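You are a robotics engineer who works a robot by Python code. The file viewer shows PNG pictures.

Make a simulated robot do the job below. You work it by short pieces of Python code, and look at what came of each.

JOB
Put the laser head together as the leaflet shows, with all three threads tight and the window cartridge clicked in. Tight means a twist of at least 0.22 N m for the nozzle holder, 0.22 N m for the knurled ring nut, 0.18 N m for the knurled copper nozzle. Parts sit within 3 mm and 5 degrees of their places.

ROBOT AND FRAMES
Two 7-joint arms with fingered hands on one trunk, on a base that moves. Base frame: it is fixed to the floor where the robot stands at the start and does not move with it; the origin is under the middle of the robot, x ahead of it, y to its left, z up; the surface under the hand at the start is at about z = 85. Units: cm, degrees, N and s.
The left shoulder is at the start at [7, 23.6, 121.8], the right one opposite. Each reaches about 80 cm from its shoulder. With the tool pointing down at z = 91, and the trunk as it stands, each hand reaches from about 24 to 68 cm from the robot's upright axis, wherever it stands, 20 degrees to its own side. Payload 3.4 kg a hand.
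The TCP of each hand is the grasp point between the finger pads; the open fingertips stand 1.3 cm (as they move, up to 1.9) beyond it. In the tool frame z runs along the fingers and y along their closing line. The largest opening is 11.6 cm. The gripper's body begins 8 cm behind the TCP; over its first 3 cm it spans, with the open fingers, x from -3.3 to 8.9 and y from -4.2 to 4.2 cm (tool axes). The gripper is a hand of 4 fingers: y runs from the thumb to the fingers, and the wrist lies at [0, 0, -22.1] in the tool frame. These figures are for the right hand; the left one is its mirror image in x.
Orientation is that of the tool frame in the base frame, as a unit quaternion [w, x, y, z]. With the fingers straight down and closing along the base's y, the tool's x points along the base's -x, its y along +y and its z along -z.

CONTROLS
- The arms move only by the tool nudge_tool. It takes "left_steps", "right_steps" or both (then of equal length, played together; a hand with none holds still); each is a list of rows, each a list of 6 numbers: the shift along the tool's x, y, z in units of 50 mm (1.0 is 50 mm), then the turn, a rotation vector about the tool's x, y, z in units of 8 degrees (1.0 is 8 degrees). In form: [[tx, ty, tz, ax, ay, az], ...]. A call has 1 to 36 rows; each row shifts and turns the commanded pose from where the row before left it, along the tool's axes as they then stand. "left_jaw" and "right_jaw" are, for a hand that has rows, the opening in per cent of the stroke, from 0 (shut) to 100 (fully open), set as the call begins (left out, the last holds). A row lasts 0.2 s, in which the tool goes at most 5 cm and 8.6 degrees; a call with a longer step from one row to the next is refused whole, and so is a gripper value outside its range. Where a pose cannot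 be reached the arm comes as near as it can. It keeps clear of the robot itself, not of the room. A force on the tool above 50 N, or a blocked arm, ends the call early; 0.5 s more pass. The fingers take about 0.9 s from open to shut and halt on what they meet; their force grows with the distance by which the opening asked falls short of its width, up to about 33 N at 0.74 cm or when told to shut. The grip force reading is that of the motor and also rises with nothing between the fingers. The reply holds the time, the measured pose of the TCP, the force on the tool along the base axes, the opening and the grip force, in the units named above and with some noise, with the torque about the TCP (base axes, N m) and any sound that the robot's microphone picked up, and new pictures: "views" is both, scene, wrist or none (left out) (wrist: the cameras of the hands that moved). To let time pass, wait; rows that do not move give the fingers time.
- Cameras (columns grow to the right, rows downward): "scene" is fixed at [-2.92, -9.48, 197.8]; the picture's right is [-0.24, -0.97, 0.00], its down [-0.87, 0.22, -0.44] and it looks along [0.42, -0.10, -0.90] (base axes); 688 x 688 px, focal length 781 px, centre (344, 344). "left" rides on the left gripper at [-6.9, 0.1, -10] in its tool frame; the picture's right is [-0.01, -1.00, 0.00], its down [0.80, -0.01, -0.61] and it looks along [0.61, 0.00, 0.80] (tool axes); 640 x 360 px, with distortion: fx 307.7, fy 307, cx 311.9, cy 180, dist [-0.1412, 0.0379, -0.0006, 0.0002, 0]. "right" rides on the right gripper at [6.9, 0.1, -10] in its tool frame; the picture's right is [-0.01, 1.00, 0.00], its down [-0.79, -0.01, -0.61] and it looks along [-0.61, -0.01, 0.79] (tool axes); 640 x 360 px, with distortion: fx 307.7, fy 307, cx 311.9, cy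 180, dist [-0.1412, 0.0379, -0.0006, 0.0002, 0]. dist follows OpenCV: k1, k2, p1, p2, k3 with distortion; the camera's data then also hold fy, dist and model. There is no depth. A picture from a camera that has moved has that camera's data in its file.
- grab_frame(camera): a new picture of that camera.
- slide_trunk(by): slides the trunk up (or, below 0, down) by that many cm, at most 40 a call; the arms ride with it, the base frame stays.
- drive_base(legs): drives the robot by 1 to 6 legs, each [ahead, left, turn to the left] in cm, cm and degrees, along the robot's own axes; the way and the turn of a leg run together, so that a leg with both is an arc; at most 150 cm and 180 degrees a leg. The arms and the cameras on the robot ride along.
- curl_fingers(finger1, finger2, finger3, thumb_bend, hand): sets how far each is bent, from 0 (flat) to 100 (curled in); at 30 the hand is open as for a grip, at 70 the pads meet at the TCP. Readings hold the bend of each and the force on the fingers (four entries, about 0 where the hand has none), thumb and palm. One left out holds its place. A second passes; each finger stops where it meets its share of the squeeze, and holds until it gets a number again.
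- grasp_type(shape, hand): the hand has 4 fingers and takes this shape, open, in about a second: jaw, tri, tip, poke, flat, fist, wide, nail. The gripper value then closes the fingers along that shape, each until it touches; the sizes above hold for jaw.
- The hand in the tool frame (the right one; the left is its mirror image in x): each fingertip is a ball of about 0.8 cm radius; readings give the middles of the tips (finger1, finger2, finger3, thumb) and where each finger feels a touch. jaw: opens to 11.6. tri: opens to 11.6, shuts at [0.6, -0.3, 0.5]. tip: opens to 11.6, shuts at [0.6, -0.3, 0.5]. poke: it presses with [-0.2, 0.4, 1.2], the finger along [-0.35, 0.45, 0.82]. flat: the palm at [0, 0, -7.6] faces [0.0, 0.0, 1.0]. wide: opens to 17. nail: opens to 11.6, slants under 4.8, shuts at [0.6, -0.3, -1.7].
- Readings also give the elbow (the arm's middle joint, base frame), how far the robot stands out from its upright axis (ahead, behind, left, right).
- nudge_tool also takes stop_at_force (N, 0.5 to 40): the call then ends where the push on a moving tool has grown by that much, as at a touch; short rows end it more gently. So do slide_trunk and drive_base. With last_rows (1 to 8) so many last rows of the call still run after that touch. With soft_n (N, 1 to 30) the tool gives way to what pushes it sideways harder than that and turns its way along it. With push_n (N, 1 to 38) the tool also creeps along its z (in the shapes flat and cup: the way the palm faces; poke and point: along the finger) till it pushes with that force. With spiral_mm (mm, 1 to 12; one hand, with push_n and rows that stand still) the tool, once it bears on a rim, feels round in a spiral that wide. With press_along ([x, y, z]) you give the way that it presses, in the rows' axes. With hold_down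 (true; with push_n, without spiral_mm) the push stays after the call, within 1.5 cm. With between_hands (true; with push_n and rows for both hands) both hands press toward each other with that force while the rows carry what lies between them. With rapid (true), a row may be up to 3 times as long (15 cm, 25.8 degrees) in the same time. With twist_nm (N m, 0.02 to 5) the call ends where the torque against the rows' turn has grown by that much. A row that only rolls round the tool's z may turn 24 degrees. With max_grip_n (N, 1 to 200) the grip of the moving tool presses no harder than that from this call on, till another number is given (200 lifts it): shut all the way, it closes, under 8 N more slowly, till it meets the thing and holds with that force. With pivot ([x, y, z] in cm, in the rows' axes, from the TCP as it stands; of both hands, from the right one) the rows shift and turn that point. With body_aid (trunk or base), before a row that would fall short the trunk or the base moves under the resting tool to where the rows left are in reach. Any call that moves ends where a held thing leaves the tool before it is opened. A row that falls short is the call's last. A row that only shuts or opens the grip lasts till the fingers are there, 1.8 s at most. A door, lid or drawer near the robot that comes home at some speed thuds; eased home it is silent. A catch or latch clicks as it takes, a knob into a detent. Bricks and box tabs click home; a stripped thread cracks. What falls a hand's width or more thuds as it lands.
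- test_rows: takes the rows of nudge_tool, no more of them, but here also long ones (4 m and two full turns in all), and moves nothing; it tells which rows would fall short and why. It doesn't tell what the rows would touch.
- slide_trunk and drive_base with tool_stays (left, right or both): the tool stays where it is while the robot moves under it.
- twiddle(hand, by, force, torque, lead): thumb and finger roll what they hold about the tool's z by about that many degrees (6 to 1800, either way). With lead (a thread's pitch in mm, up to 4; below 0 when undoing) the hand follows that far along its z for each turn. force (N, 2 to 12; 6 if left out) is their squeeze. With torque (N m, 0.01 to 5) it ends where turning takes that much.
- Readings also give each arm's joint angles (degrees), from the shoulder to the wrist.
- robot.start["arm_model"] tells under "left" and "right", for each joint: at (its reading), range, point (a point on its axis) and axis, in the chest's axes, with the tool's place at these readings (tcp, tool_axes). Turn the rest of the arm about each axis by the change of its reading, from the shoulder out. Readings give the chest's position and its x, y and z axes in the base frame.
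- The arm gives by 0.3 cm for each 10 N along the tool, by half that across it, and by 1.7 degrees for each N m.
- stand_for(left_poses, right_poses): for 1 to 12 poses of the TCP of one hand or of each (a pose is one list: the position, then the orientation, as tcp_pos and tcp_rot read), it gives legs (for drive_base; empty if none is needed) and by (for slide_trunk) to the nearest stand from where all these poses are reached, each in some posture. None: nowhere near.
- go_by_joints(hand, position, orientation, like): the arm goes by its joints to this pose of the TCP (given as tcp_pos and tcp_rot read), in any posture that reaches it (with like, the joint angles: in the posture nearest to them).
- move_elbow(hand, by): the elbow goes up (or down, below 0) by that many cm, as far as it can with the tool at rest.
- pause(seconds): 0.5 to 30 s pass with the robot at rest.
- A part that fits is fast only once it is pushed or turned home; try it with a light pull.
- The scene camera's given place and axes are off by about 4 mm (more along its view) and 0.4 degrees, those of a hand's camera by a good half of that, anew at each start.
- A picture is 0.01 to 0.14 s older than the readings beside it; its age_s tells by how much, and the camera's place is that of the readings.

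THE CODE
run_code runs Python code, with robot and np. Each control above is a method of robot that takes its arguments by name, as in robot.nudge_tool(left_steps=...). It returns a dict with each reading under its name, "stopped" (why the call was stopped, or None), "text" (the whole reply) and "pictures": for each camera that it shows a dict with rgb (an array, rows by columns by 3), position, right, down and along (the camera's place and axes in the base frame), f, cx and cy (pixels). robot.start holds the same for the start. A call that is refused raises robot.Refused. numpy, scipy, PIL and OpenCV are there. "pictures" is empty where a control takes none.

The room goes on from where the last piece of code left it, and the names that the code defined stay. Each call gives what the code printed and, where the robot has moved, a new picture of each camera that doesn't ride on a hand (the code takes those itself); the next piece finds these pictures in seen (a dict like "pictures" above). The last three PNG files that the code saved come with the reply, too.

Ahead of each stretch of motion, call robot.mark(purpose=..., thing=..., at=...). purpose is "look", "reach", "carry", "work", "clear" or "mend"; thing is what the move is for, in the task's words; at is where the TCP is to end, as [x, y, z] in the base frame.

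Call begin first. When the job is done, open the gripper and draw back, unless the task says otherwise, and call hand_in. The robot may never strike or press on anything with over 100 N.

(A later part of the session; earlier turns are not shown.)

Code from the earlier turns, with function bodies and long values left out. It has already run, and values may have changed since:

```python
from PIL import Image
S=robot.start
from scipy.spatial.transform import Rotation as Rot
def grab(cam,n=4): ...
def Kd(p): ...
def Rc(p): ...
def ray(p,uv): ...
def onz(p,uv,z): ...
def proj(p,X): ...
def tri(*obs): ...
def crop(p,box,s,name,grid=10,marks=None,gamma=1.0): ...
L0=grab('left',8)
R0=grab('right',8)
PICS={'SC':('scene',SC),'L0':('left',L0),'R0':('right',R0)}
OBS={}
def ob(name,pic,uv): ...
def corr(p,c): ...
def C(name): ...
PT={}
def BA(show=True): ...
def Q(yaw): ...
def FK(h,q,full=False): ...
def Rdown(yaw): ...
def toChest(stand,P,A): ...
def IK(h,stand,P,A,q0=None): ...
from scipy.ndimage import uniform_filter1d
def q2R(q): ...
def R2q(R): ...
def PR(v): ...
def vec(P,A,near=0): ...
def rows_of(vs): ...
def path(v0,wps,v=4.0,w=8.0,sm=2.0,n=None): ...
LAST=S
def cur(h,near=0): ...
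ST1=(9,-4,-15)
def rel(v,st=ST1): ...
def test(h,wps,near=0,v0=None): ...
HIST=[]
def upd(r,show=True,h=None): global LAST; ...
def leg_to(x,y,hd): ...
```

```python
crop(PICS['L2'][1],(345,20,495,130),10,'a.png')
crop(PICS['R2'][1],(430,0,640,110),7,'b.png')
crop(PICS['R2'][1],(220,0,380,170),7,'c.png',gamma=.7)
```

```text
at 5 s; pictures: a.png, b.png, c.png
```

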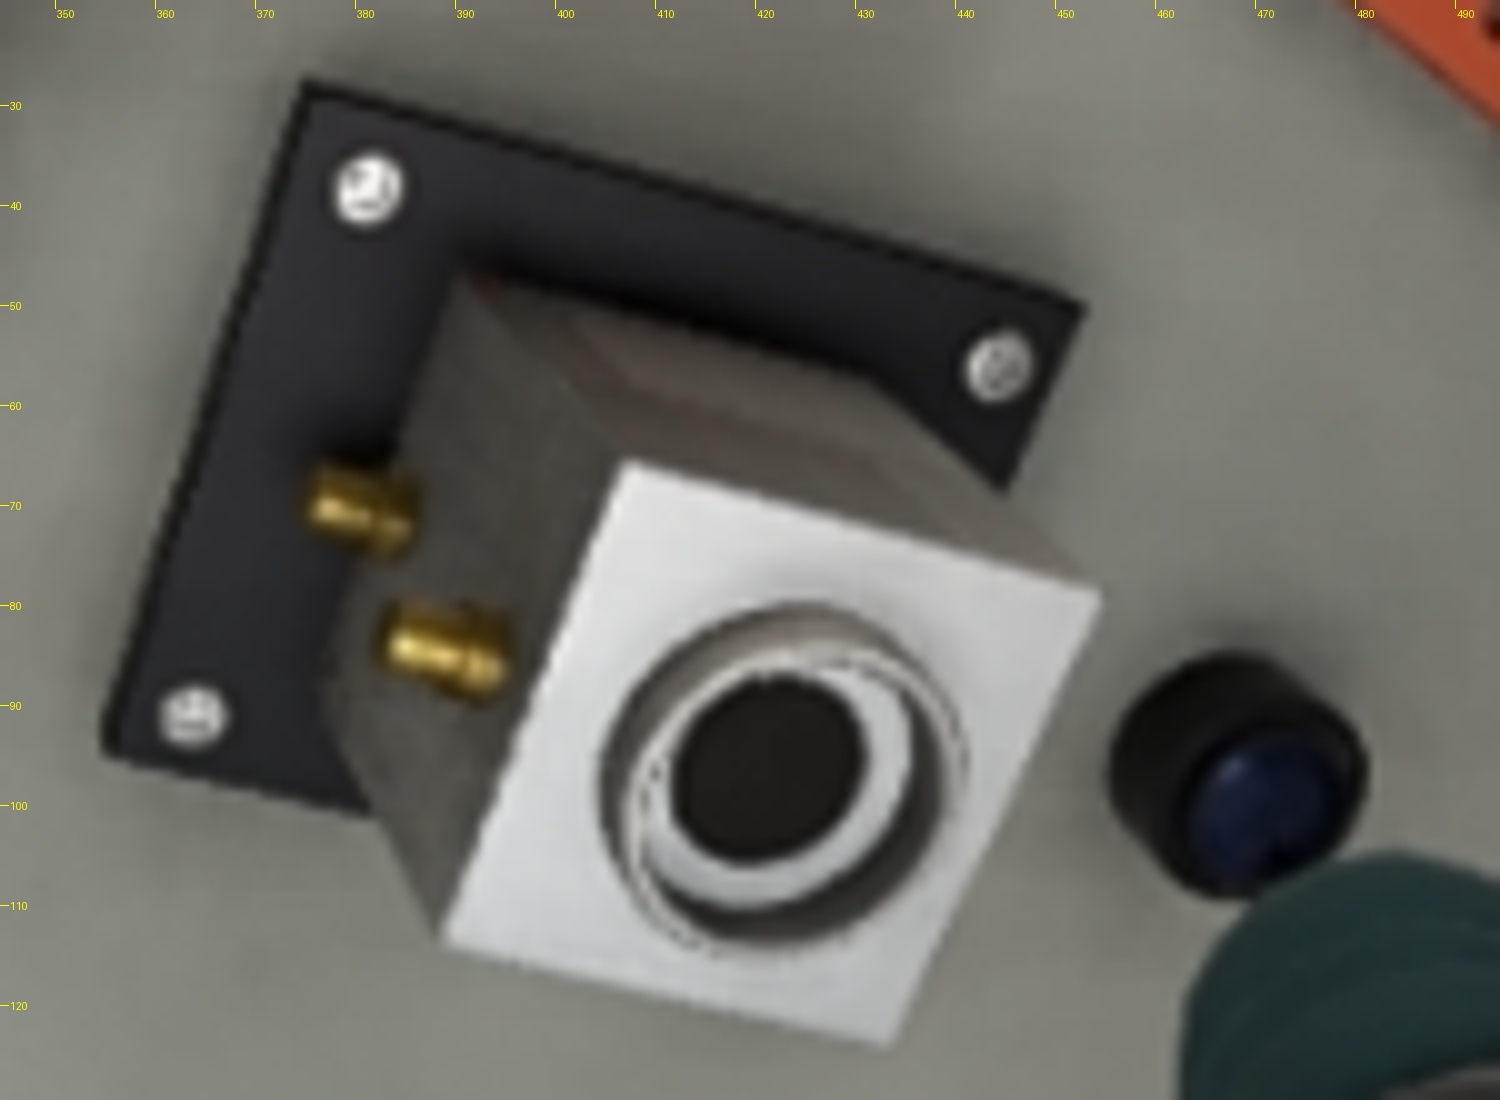

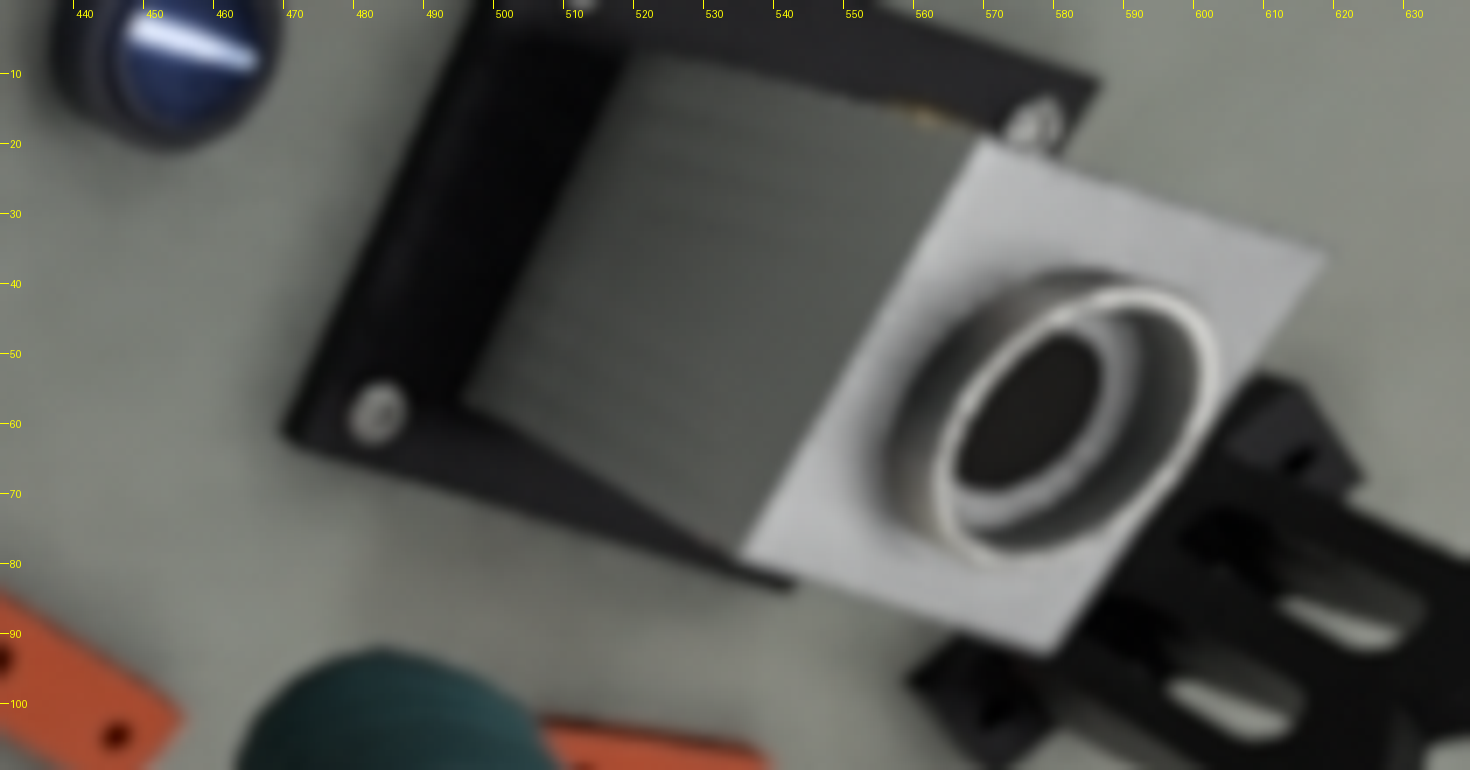

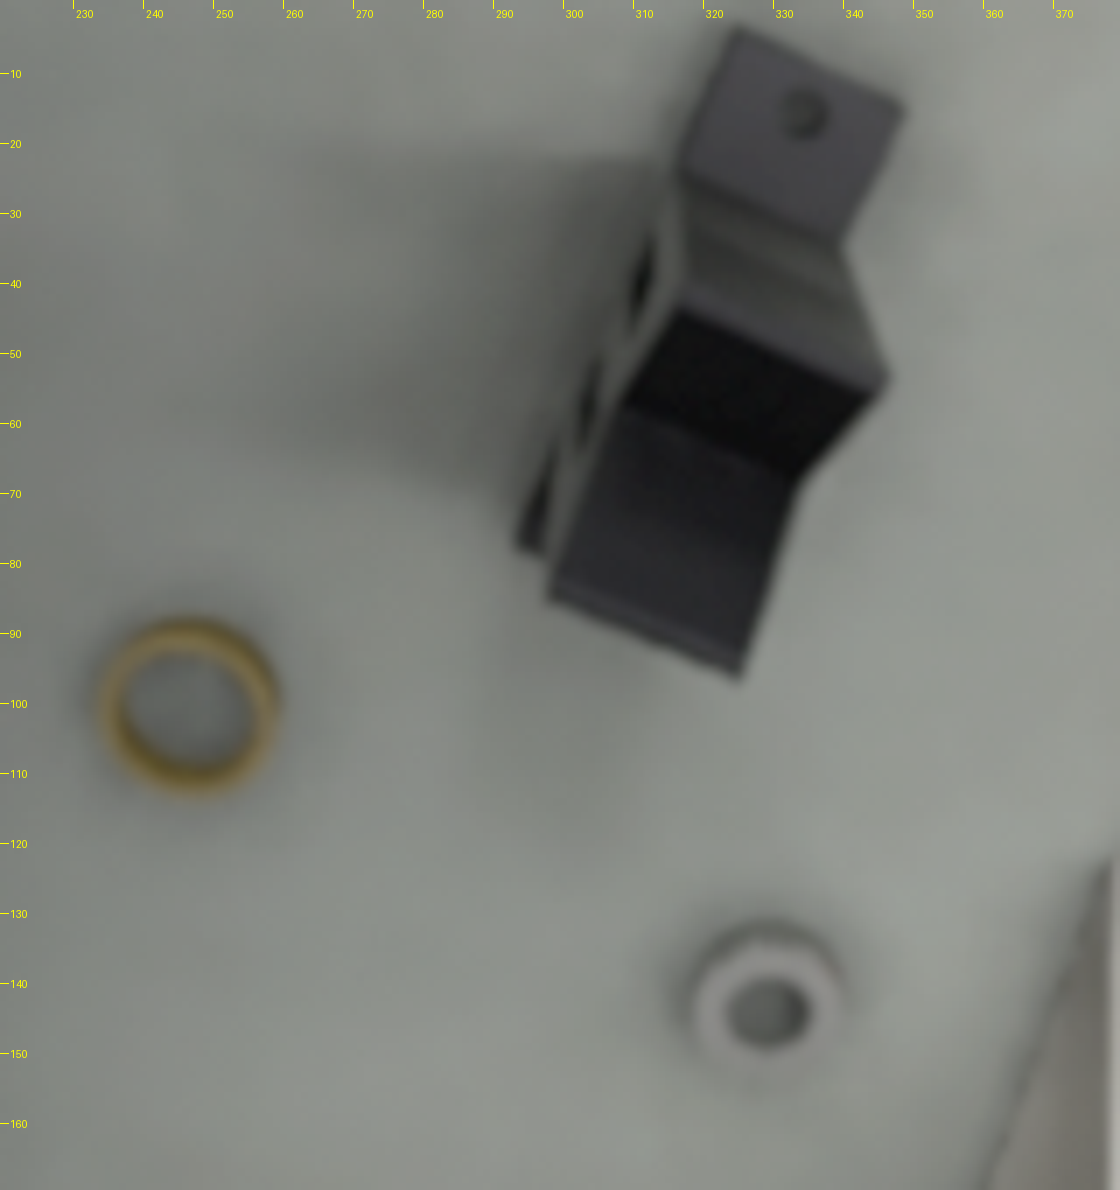

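```python
def obc(pic,x0,y0,s,**kw):
    for k,(X,Y) in kw.items(): ob(k,pic,(x0+X/s-.5,y0+Y/s-.5))
obc('L2',345,20,10,FL=(623,459),FR=(1104,594),NR=(889,1048),NL=(440,943),sFL=(369,189),sFR=(999,366),sNL=(193,717),lens=(1267,805))
obc('R2',430,0,7,NR=(982,138),NL=(1331,256),FL=(1050,657),FR=(737,558),sFR=(379,413))
obc('R2',220,0,7,ring=(188,714),nut=(768,1013),vFL=(742,683),vFR=(547,597),vNL=(890,377),vhole=(803,114))
ob('nut','R0',(278.25,139.25))
obc('SC',300,220,4,vFL=(1012,369),vFR=(1109,383),vhole=(983,659))
ob('vFL','L2',(641,80));OBS['vFL'].pop('L2')
ob('vNL','L2',(610,111));ob('vhole','L2',(553.5,92.5));OBS['vNL'].pop('L2')
BA()
def stand_now():
    c=LAST['chest position']; return (c[0]-.3*0,c[1],LAST['robot x, y, heading'][2],c[2])
def toWorld(st,P):
    Rb=Rot.from_euler('z',st[2],degrees=True).as_matrix(); return Rb@(np.array(P)+[.3,0,0])+[st[0],st[1],st[3]]
st=stand_now()
q0=np.array(LAST['right_joint angles'])
q1,e=IK('right',st,[33,-37.5,103],Rdown(66),[75,70,-80,130,-95,90,70]);print(q1,e)
for s in np.linspace(0,1,11):
    P,A,pts=FK('right',q0+(q1-q0)*s,True); print(round(s,1),toWorld(st,P),A[:,2],toWorld(st,pts[3]))
```

```text
FL [ 40.99 -21.25  95.82] sd [0.21 0.2  0.29] {'SC': [-0.4, -0.2], 'L0': [0.1, 0.5], 'R0': [-0.1, 0.3], 'L2': [-0.2, -0.2], 'R2': [-0.1, -0.5]}
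FR [ 39.51 -28.09  95.76] sd [0.21 0.2  0.29] {'SC': [0.4, -0.1], 'L0': [-0.2, 0.2], 'R0': [-0.0, 0.2], 'L2': [-0.0, -0.5], 'R2': [0.3, -0.3]}
NR [ 32.73 -26.68  95.77] sd [0.21 0.2  0.29] {'SC': [-0.1, 0.1], 'R0': [-0.2, -0.1], 'L2': [-0.0, -0.4], 'R2': [0.2, 0.1]}
NL [ 34.18 -19.82  95.77] sd [0.21 0.21 0.29] {'SC': [0.3, -0.1], 'L0': [0.1, 0.2], 'R0': [-0.2, 0.2], 'L2': [-0.5, -0.3], 'R2': [0.2, -0.3]}
sFL [ 42.19 -19.63  86.2 ] sd [0.23 0.23 0.37] {'SC': [0.1, -0.0], 'L0': [0.1, 0.3], 'L2': [-0.3, -0.3]}
sFR [ 39.95 -30.05  86.21] sd [0.23 0.22 0.35] {'SC': [-0.1, 0.2], 'L0': [0.0, 0.5], 'R0': [0.1, 0.2], 'L2': [-0.1, -0.3], 'R2': [-0.2, 0.1]}
sNL [ 33.69 -17.81  86.17] sd [0.23 0.22 0.35] {'SC': [0.1, 0.1], 'L0': [-0.0, 0.2], 'R0': [0.0, 0.3], 'L2': [-0.1, -0.3]}
noztip [47.15 19.83 87.1 ] sd [0.27 0.35 0.49] {'SC': [0.0, 0.0], 'L0': [0.1, 0.2]}
win [35.21  1.52 86.1 ] sd [0.25 0.26 0.41] {'SC': [-0.0, 0.0], 'L0': [0.1, 0.2]}
cer [26.84 -9.6  86.47] sd [0.25 0.24 0.39] {'SC': [-0.1, 0.0], 'L0': [0.1, 0.2]}
lens [ 33.17 -36.14  87.21] sd [0.23 0.23 0.37] {'SC': [-0.0, -0.0], 'L0': [-0.2, 0.3], 'L2': [0.2, -0.3]}
ring [ 46.84 -64.79  86.06] sd [0.35 0.34 0.65] {'SC': [-0.0, -0.0], 'R0': [-0.1, 0.3], 'R2': [0.0, -0.3]}
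nut [ 54.44 -52.04  86.27] sd [0.46 0.25 0.73] {'R2': [0.0, 0.0], 'R0': [-0.0, 0.0]}
vFL [ 42.23 -53.25  96.09] sd [0.25 0.23 0.39] {'R2': [0.0, -0.3], 'SC': [-0.1, -0.2]}
vFR [ 40.68 -56.41  96.29] sd [0.26 0.24 0.43] {'R2': [0.0, -0.0], 'SC': [0.0, 0.1]}
vhole [ 34.88 -51.87  86.12] sd [0.24 0.24 0.39] {'R2': [-0.1, 0.1], 'SC': [-0.2, 0.2], 'L2': [-0.0, -0.1]}
{'scene': array([ 0.29, -0.05,  0.2 ,  0.2 , -0.34, -0.03]), 'left': array([-0.15, -0.04,  0.01, -0.  ,  0.14, -0.09]), 'right': array([-0.06,  0.  , -0.11,  0.11, -0.02,  0.1 ])} cost 6.126804735726306
[ 80.94  85.38 -73.88 135.15 -85.31  95.53  74.2 ] 0.0002440716684715709
0.0 [ 35.62 -54.3  120.18] [ 0. -0. -1.] [  5.87 -55.78 135.47]
0.1 [ 34.52 -54.68 117.65] [-0.01  0.02 -1.  ] [  4.93 -56.67 133.67]
0.2 [ 33.76 -54.36 115.08] [-0.02  0.04 -1.  ] [  4.38 -57.44 131.79]
0.3 [ 33.31 -53.39 112.61] [-0.04  0.05 -1.  ] [  4.21 -58.08 129.9 ]
0.4 [ 33.12 -51.87 110.34] [-0.05  0.07 -1.  ] [  4.42 -58.58 128.08]
0.5 [ 33.12 -49.89 108.34] [-0.05  0.07 -1.  ] [  4.99 -58.95 126.39]
0.6 [ 33.22 -47.58 106.67] [-0.05  0.07 -1.  ] [  5.87 -59.18 124.91]
0.7 [ 33.32 -45.06 105.33] [-0.05  0.07 -1.  ] [  7.02 -59.28 123.69]
0.8 [ 33.36 -42.46 104.31] [-0.04  0.05 -1.  ] [  8.38 -59.26 122.78]
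0.9 [ 33.26 -39.9  103.55] [-0.02  0.03 -1.  ] [  9.89 -59.12 122.2 ]
1.0 [ 33.  -37.5 103. ] [-0. -0. -1.] [ 11.48 -58.86 121.99]
at 5 s; pictures: none, as the robot has not moved
```

```python
robot.mark(purpose='reach',thing='lens',at=[33.2,-36.2,87.3])
q1,e=IK('right',st,[33.1,-36.4,101],Rdown(66),[78,75,-80,130,-95,90,70]);print(q1)
r=upd(robot.go_by_joints(hand='right',position=[33.1,-36.4,101],orientation=R2q(Rdown(66)),like=[float(x) for x in q1]),h='right')
PICS['R3']=('right',grab('right',6))
crop(PICS['R3'][1],(160,0,480,360),4,'a.png',grid=20)
```

```text
[ 80.29  83.54 -77.51 135.76 -88.56  92.77  76.44]
clock: 8.1
right_tcp_pos: [33.11, -36.43, 100.97]
right_tcp_rot: [0.001, -0.544, 0.839, 0.001]
right_ft_force: [0.9, 0.4, -0.3]
right_moment: [0.01, -0.04, 0.0]
right_finger_gap: 11.6
right_grip_force: 0.1
right_shape: jaw
right_bend: [30.0, 30.0, 30.0, 30.0]
right_finger forces: [0.0, 0.0, 0.0, 0.0, 0.0, 0.0]
right_fingertips: [[1.87, 6.7, 0.51], [-1.93, 6.61, 0.49], [-1.95, -6.61, 0.49], [1.91, -6.54, 0.45]]
right_joint angles: [74.8, 82.2, -71.5, 135.6, -89.1, 93.8, 77.3]
right_elbow: [12.38, -58.81, 121.28]
robot x, y, heading: [-0.86, -8.45, 0.3]
stops so far: 1
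at 8 s; pictures: scene, a.png
```

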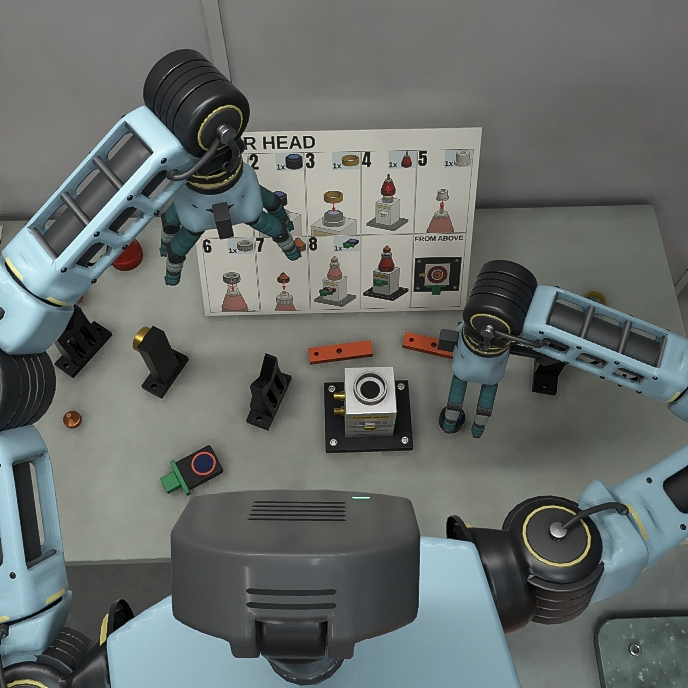

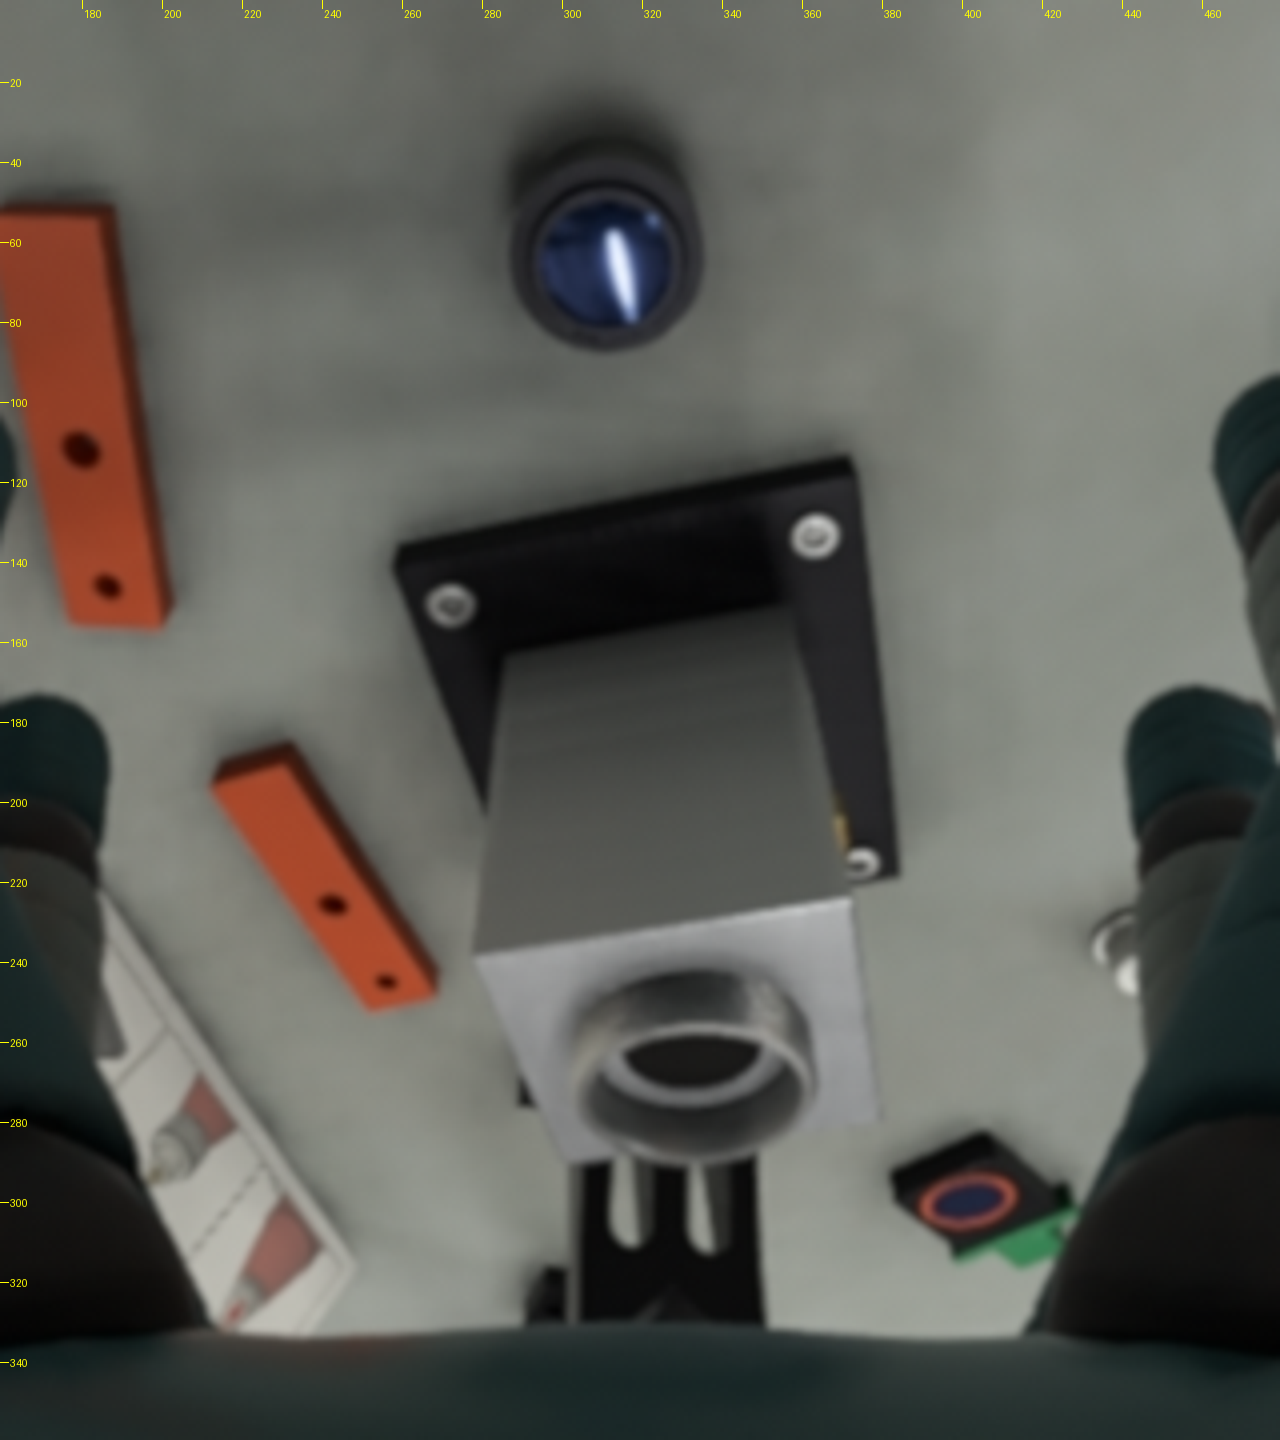

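```python
SC3=grab('scene',6); PICS['L3']=('left',grab('left',6))
a=crop(SC3,(410,250,570,450),5,None,grid=20); b=crop(PICS['L3'][1],(420,0,640,200),5,None,grid=20)
w=Image.new('RGB',(1900,1000));w.paste(a,(0,0));w.paste(b,(800,0));w.save('a.png')
crop(PICS['R3'][1],(265,210,395,300),12,'b.png')
crop(PICS['R3'][1],(250,20,390,170),9,'c.png',gamma=.6)
```

```text
at 8 s; pictures: a.png, b.png, c.png
```

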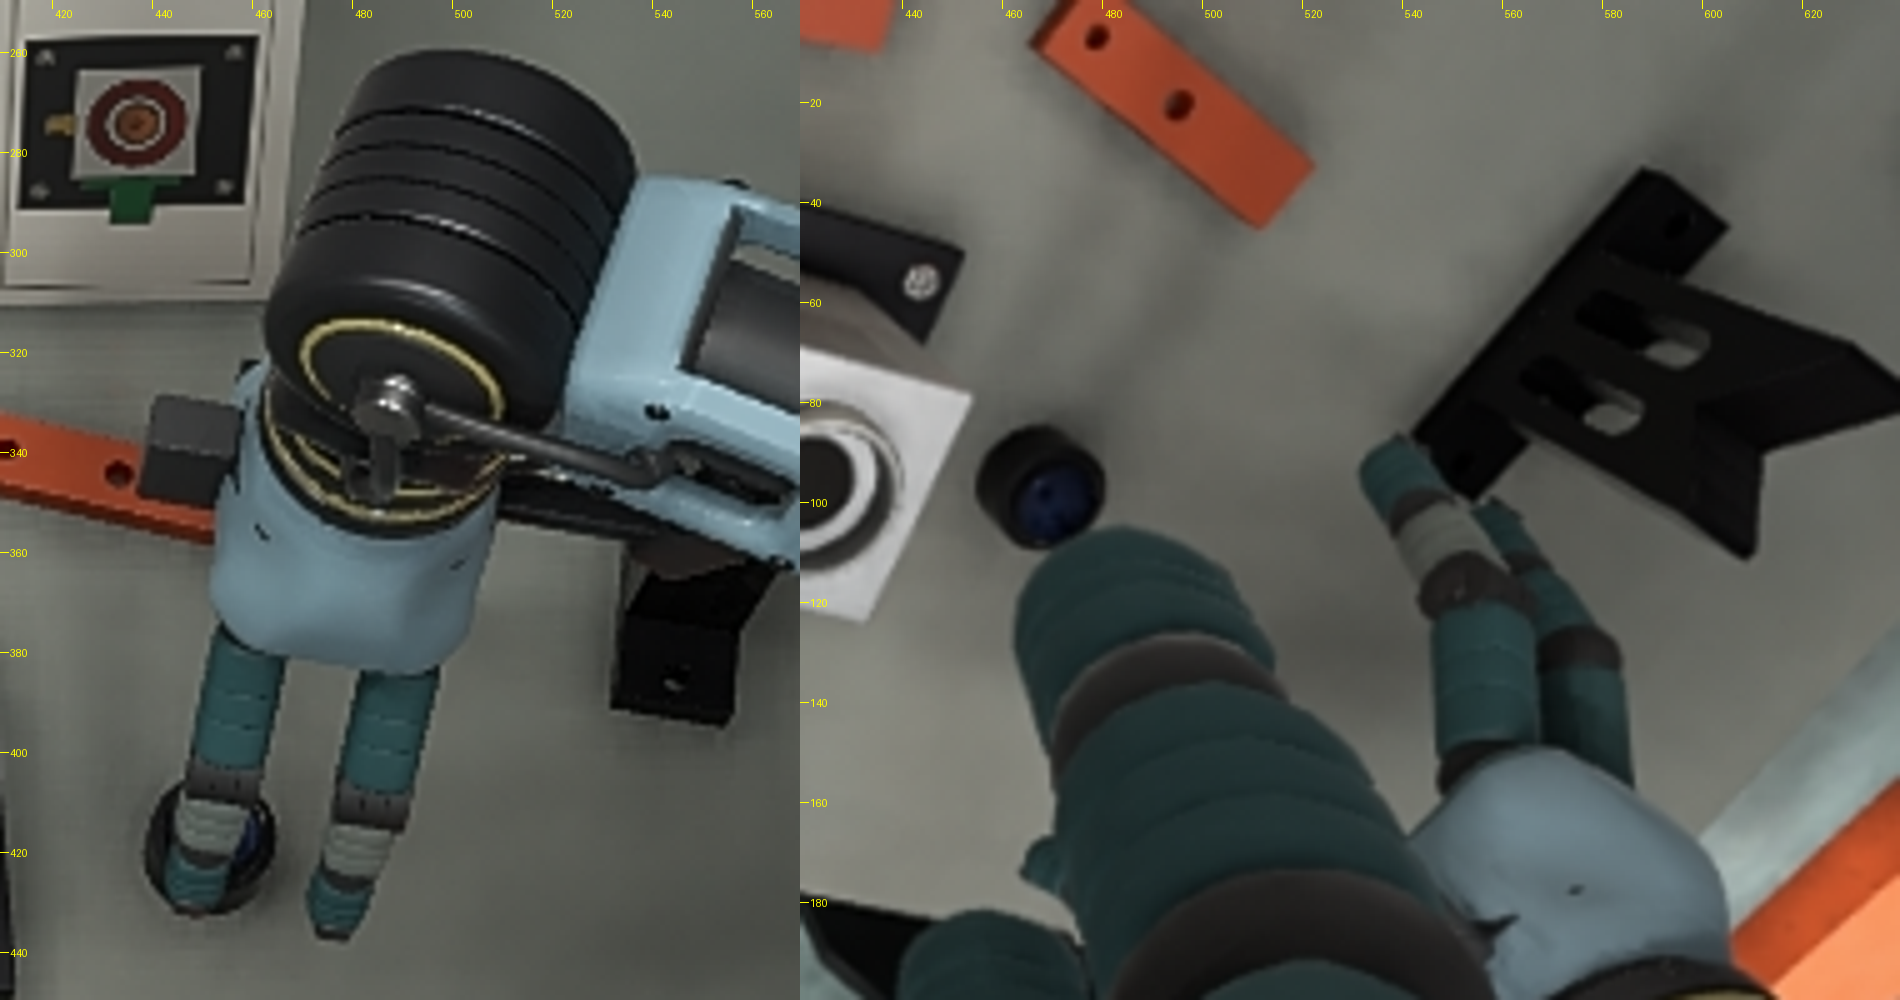

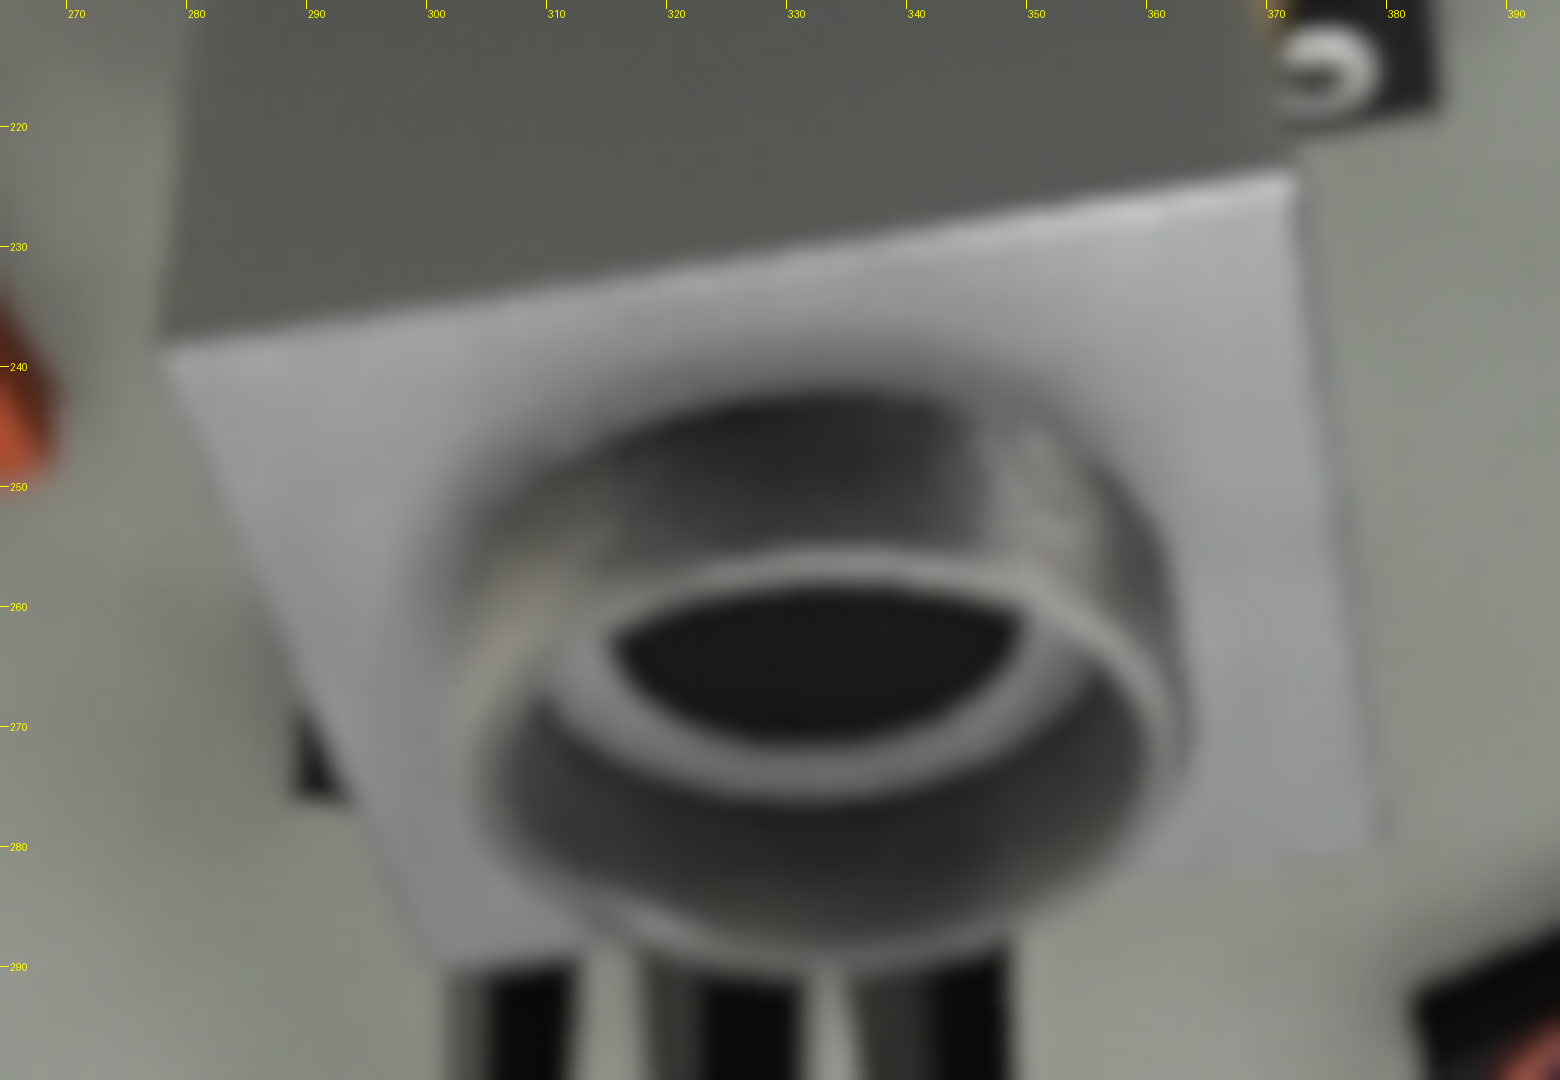

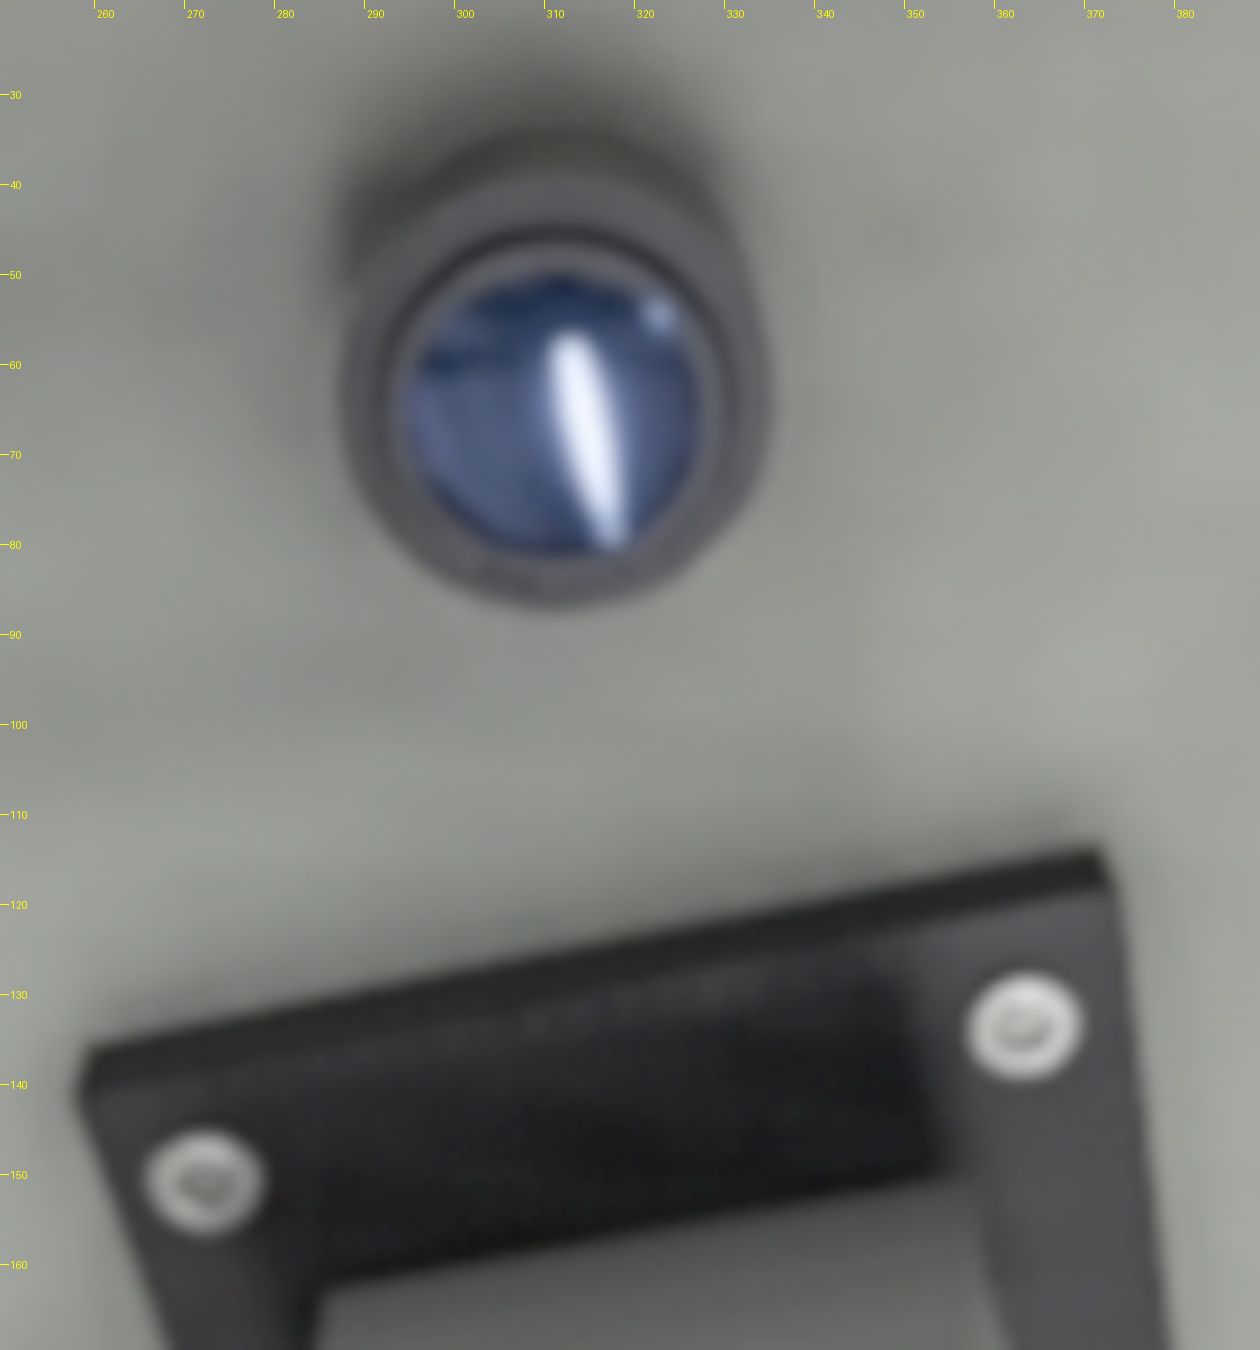

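```python
obc('R3',265,210,12,FR=(155,349),NR=(1299,171),NL=(1388,845),FL=(440,975))
obc('R3',250,20,9,sFR=(205,1183),sNR=(1024,1026),lens=(553,415))
obc('R3',160,0,4,win=(967,1200))
obc('R3',250,20,9,pNR=(1098,845),pFR=(90,1046))
obc('SC',310,350,8,pNR=(823,800))
obc('L2',345,20,10,pFR=(1088,301))
BA()
def circ(c,r,z,n=60): 
    t=np.linspace(0,2*np.pi,n,endpoint=False); return np.c_[c[0]+r*np.cos(t),c[1]+r*np.sin(t),np.full(n,z)]
B=np.mean([PT[k] for k in('FL','FR','NR','NL')],0); print('B',B)
e1=(PT['FL']+PT['FR']-PT['NL']-PT['NR'])/2; e2=(PT['FL']-PT['FR']+PT['NL']-PT['NR'])/2
print(np.degrees(np.arctan2(e1[1],e1[0])),np.degrees(np.arctan2(e2[1],e2[0]))-90,np.linalg.norm(e1),np.linalg.norm(e2))
p=C('R3')
for nm,(X,Y) in dict(nearrim_out=(840,545),nearrim_in=(840,585),farrim_in=(840,950),farrim_out=(830,982),near_base=(830,388),seatfar=(810,802),holefar=(810,745)).items():
    uv=(265+X/12-.5,210+Y/12-.5); print(nm,[(z,round(float(np.linalg.norm(onz(p,uv,B[2]+z)[:2]-B[:2])),2)) for z in(0,.8,1,1.2,1.4)])
crop(p,(265,210,395,300),12,'b.png',marks=proj(p,np.r_[circ(B,2.3,B[2]),circ(B,2.3,B[2]+1.2),circ(B,2.0,B[2]+1.2),circ(B,2.0,B[2])]))
Lc=PT['lens']
p=C('L2');crop(p,(395,70,495,130),15,'a.png',marks=proj(p,np.r_[circ(B,2.3,B[2]),circ(B,2.3,B[2]+1.2),circ(B,2.0,B[2]+1.2),circ(B,2.0,B[2]),circ(Lc,1.85,85),circ(Lc,1.85,87.1)]),gamma=.6)
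p=C('SC');crop(p,(430,395,475,440),20,'c.png',marks=proj(p,np.r_[circ(Lc,1.85,85),circ(Lc,1.85,87.1)]),gamma=.6)
```

```text
FL [ 41.1  -21.31  96.04] sd [0.12 0.13 0.24] {'SC': [-0.4, -0.2], 'L0': [0.3, 0.6], 'R0': [-0.0, 0.3], 'L2': [-0.3, -0.2], 'R2': [0.1, -0.5], 'R3': [-0.2, -0.2]}
FR [ 39.66 -28.14  95.97] sd [0.11 0.12 0.24] {'SC': [0.4, -0.2], 'L0': [0.0, 0.1], 'R0': [-0.2, 0.3], 'L2': [0.0, -0.6], 'R2': [0.3, -0.1], 'R3': [0.7, -0.2]}
NR [ 32.87 -26.72  95.97] sd [0.1  0.12 0.25] {'SC': [-0.1, 0.2], 'R0': [-0.3, -0.3], 'L2': [-0.1, -0.4], 'R2': [0.4, 0.0], 'R3': [-0.2, -0.1]}
NL [ 34.32 -19.9   96.  ] sd [0.11 0.13 0.24] {'SC': [0.3, -0.1], 'L0': [0.2, 0.4], 'R0': [-0.1, 0.2], 'L2': [-0.5, -0.3], 'R2': [0.5, -0.3], 'R3': [-0.4, -0.3]}
sFL [ 42.31 -19.7   86.49] sd [0.13 0.15 0.32] {'SC': [0.1, -0.0], 'L0': [0.3, 0.3], 'L2': [-0.4, -0.3]}
sFR [ 40.09 -30.09  86.48] sd [0.11 0.12 0.29] {'SC': [-0.0, 0.2], 'L0': [0.2, 0.4], 'R0': [-0.2, 0.3], 'L2': [-0.1, -0.4], 'R2': [-0.3, 0.3], 'R3': [0.6, 0.1]}
sNL [ 33.85 -17.89  86.46] sd [0.12 0.15 0.29] {'SC': [0.1, 0.1], 'L0': [0.1, 0.3], 'R0': [-0.1, 0.3], 'L2': [-0.2, -0.3]}
sNR [ 31.68 -28.29  86.39] sd [0.11 0.13 0.31] {'SC': [-0.1, -0.1], 'R3': [0.1, -0.1]}
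noztip [47.23 19.55 87.4 ] sd [0.2  0.32 0.4 ] {'SC': [0.0, 0.0], 'L0': [0.2, 0.2]}
win [35.36  1.34 86.33] sd [0.15 0.22 0.31] {'SC': [0.0, 0.1], 'L0': [0.2, 0.1], 'R3': [0.0, -0.0]}
cer [27.03 -9.73 86.74] sd [0.14 0.18 0.33] {'SC': [-0.1, 0.0], 'L0': [0.2, 0.2]}
lens [ 33.33 -36.18  87.42] sd [0.1  0.1  0.31] {'SC': [0.2, 0.1], 'L0': [-0.1, 0.3], 'L2': [0.1, -0.4], 'R3': [0.1, 0.1]}
ring [ 46.91 -64.59  86.39] sd [0.26 0.22 0.6 ] {'SC': [-0.2, 0.1], 'R0': [-0.4, 0.4], 'R2': [0.2, -0.2]}
nut [ 54.54 -51.93  86.44] sd [0.41 0.13 0.71] {'R2': [0.1, 0.1], 'R0': [-0.1, 0.1]}
vFL [ 42.35 -53.17  96.27] sd [0.17 0.1  0.35] {'R2': [0.1, -0.2], 'SC': [-0.1, -0.2]}
vFR [ 40.81 -56.31  96.48] sd [0.17 0.11 0.39] {'R2': [0.1, 0.1], 'SC': [0.0, 0.1]}
vhole [ 35.04 -51.79  86.4 ] sd [0.11 0.1  0.33] {'R2': [-0.0, 0.1], 'SC': [-0.1, 0.2], 'L2': [-0.2, -0.1]}
pNR [ 30.35 -29.24  85.08] sd [0.11 0.13 0.32] {'R3': [0.2, -0.2], 'SC': [-0.2, -0.2]}
pFR [ 40.84 -31.66  85.49] sd [0.12 0.12 0.31] {'R3': [-0.4, -0.1], 'L2': [-0.7, 0.2]}
{'scene': array([ 0.38, -0.09,  0.6 ,  0.12, -0.31, -0.03]), 'left': array([-0.04, -0.06, -0.04, -0.01,  0.09, -0.08]), 'right': array([-0.06,  0.14,  0.02,  0.12, -0.14,  0.06])} cost 11.937151200620637
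B [ 36.99 -24.02  96.  ]
-11.79549328300121 -11.933829760438158 6.924617299189955 6.979541902227532
nearrim_out [(0, 0.76), (0.8, 1.76), (1, 2.01), (1.2, 2.26), (1.4, 2.51)]
nearrim_in [(0, 0.36), (0.8, 1.37), (1, 1.62), (1.2, 1.88), (1.4, 2.14)]
farrim_in [(0, 3.97), (0.8, 2.71), (1, 2.4), (1.2, 2.08), (1.4, 1.77)]
farrim_out [(0, 4.39), (0.8, 3.11), (1, 2.79), (1.2, 2.47), (1.4, 2.15)]
near_base [(0, 2.3), (0.8, 3.22), (1, 3.45), (1.2, 3.68), (1.4, 3.91)]
seatfar [(0, 2.08), (0.8, 0.94), (1, 0.65), (1.2, 0.37), (1.4, 0.15)]
holefar [(0, 1.41), (0.8, 0.31), (1, 0.12), (1.2, 0.29), (1.4, 0.56)]
at 8 s; pictures: b.png, a.png, c.png
```

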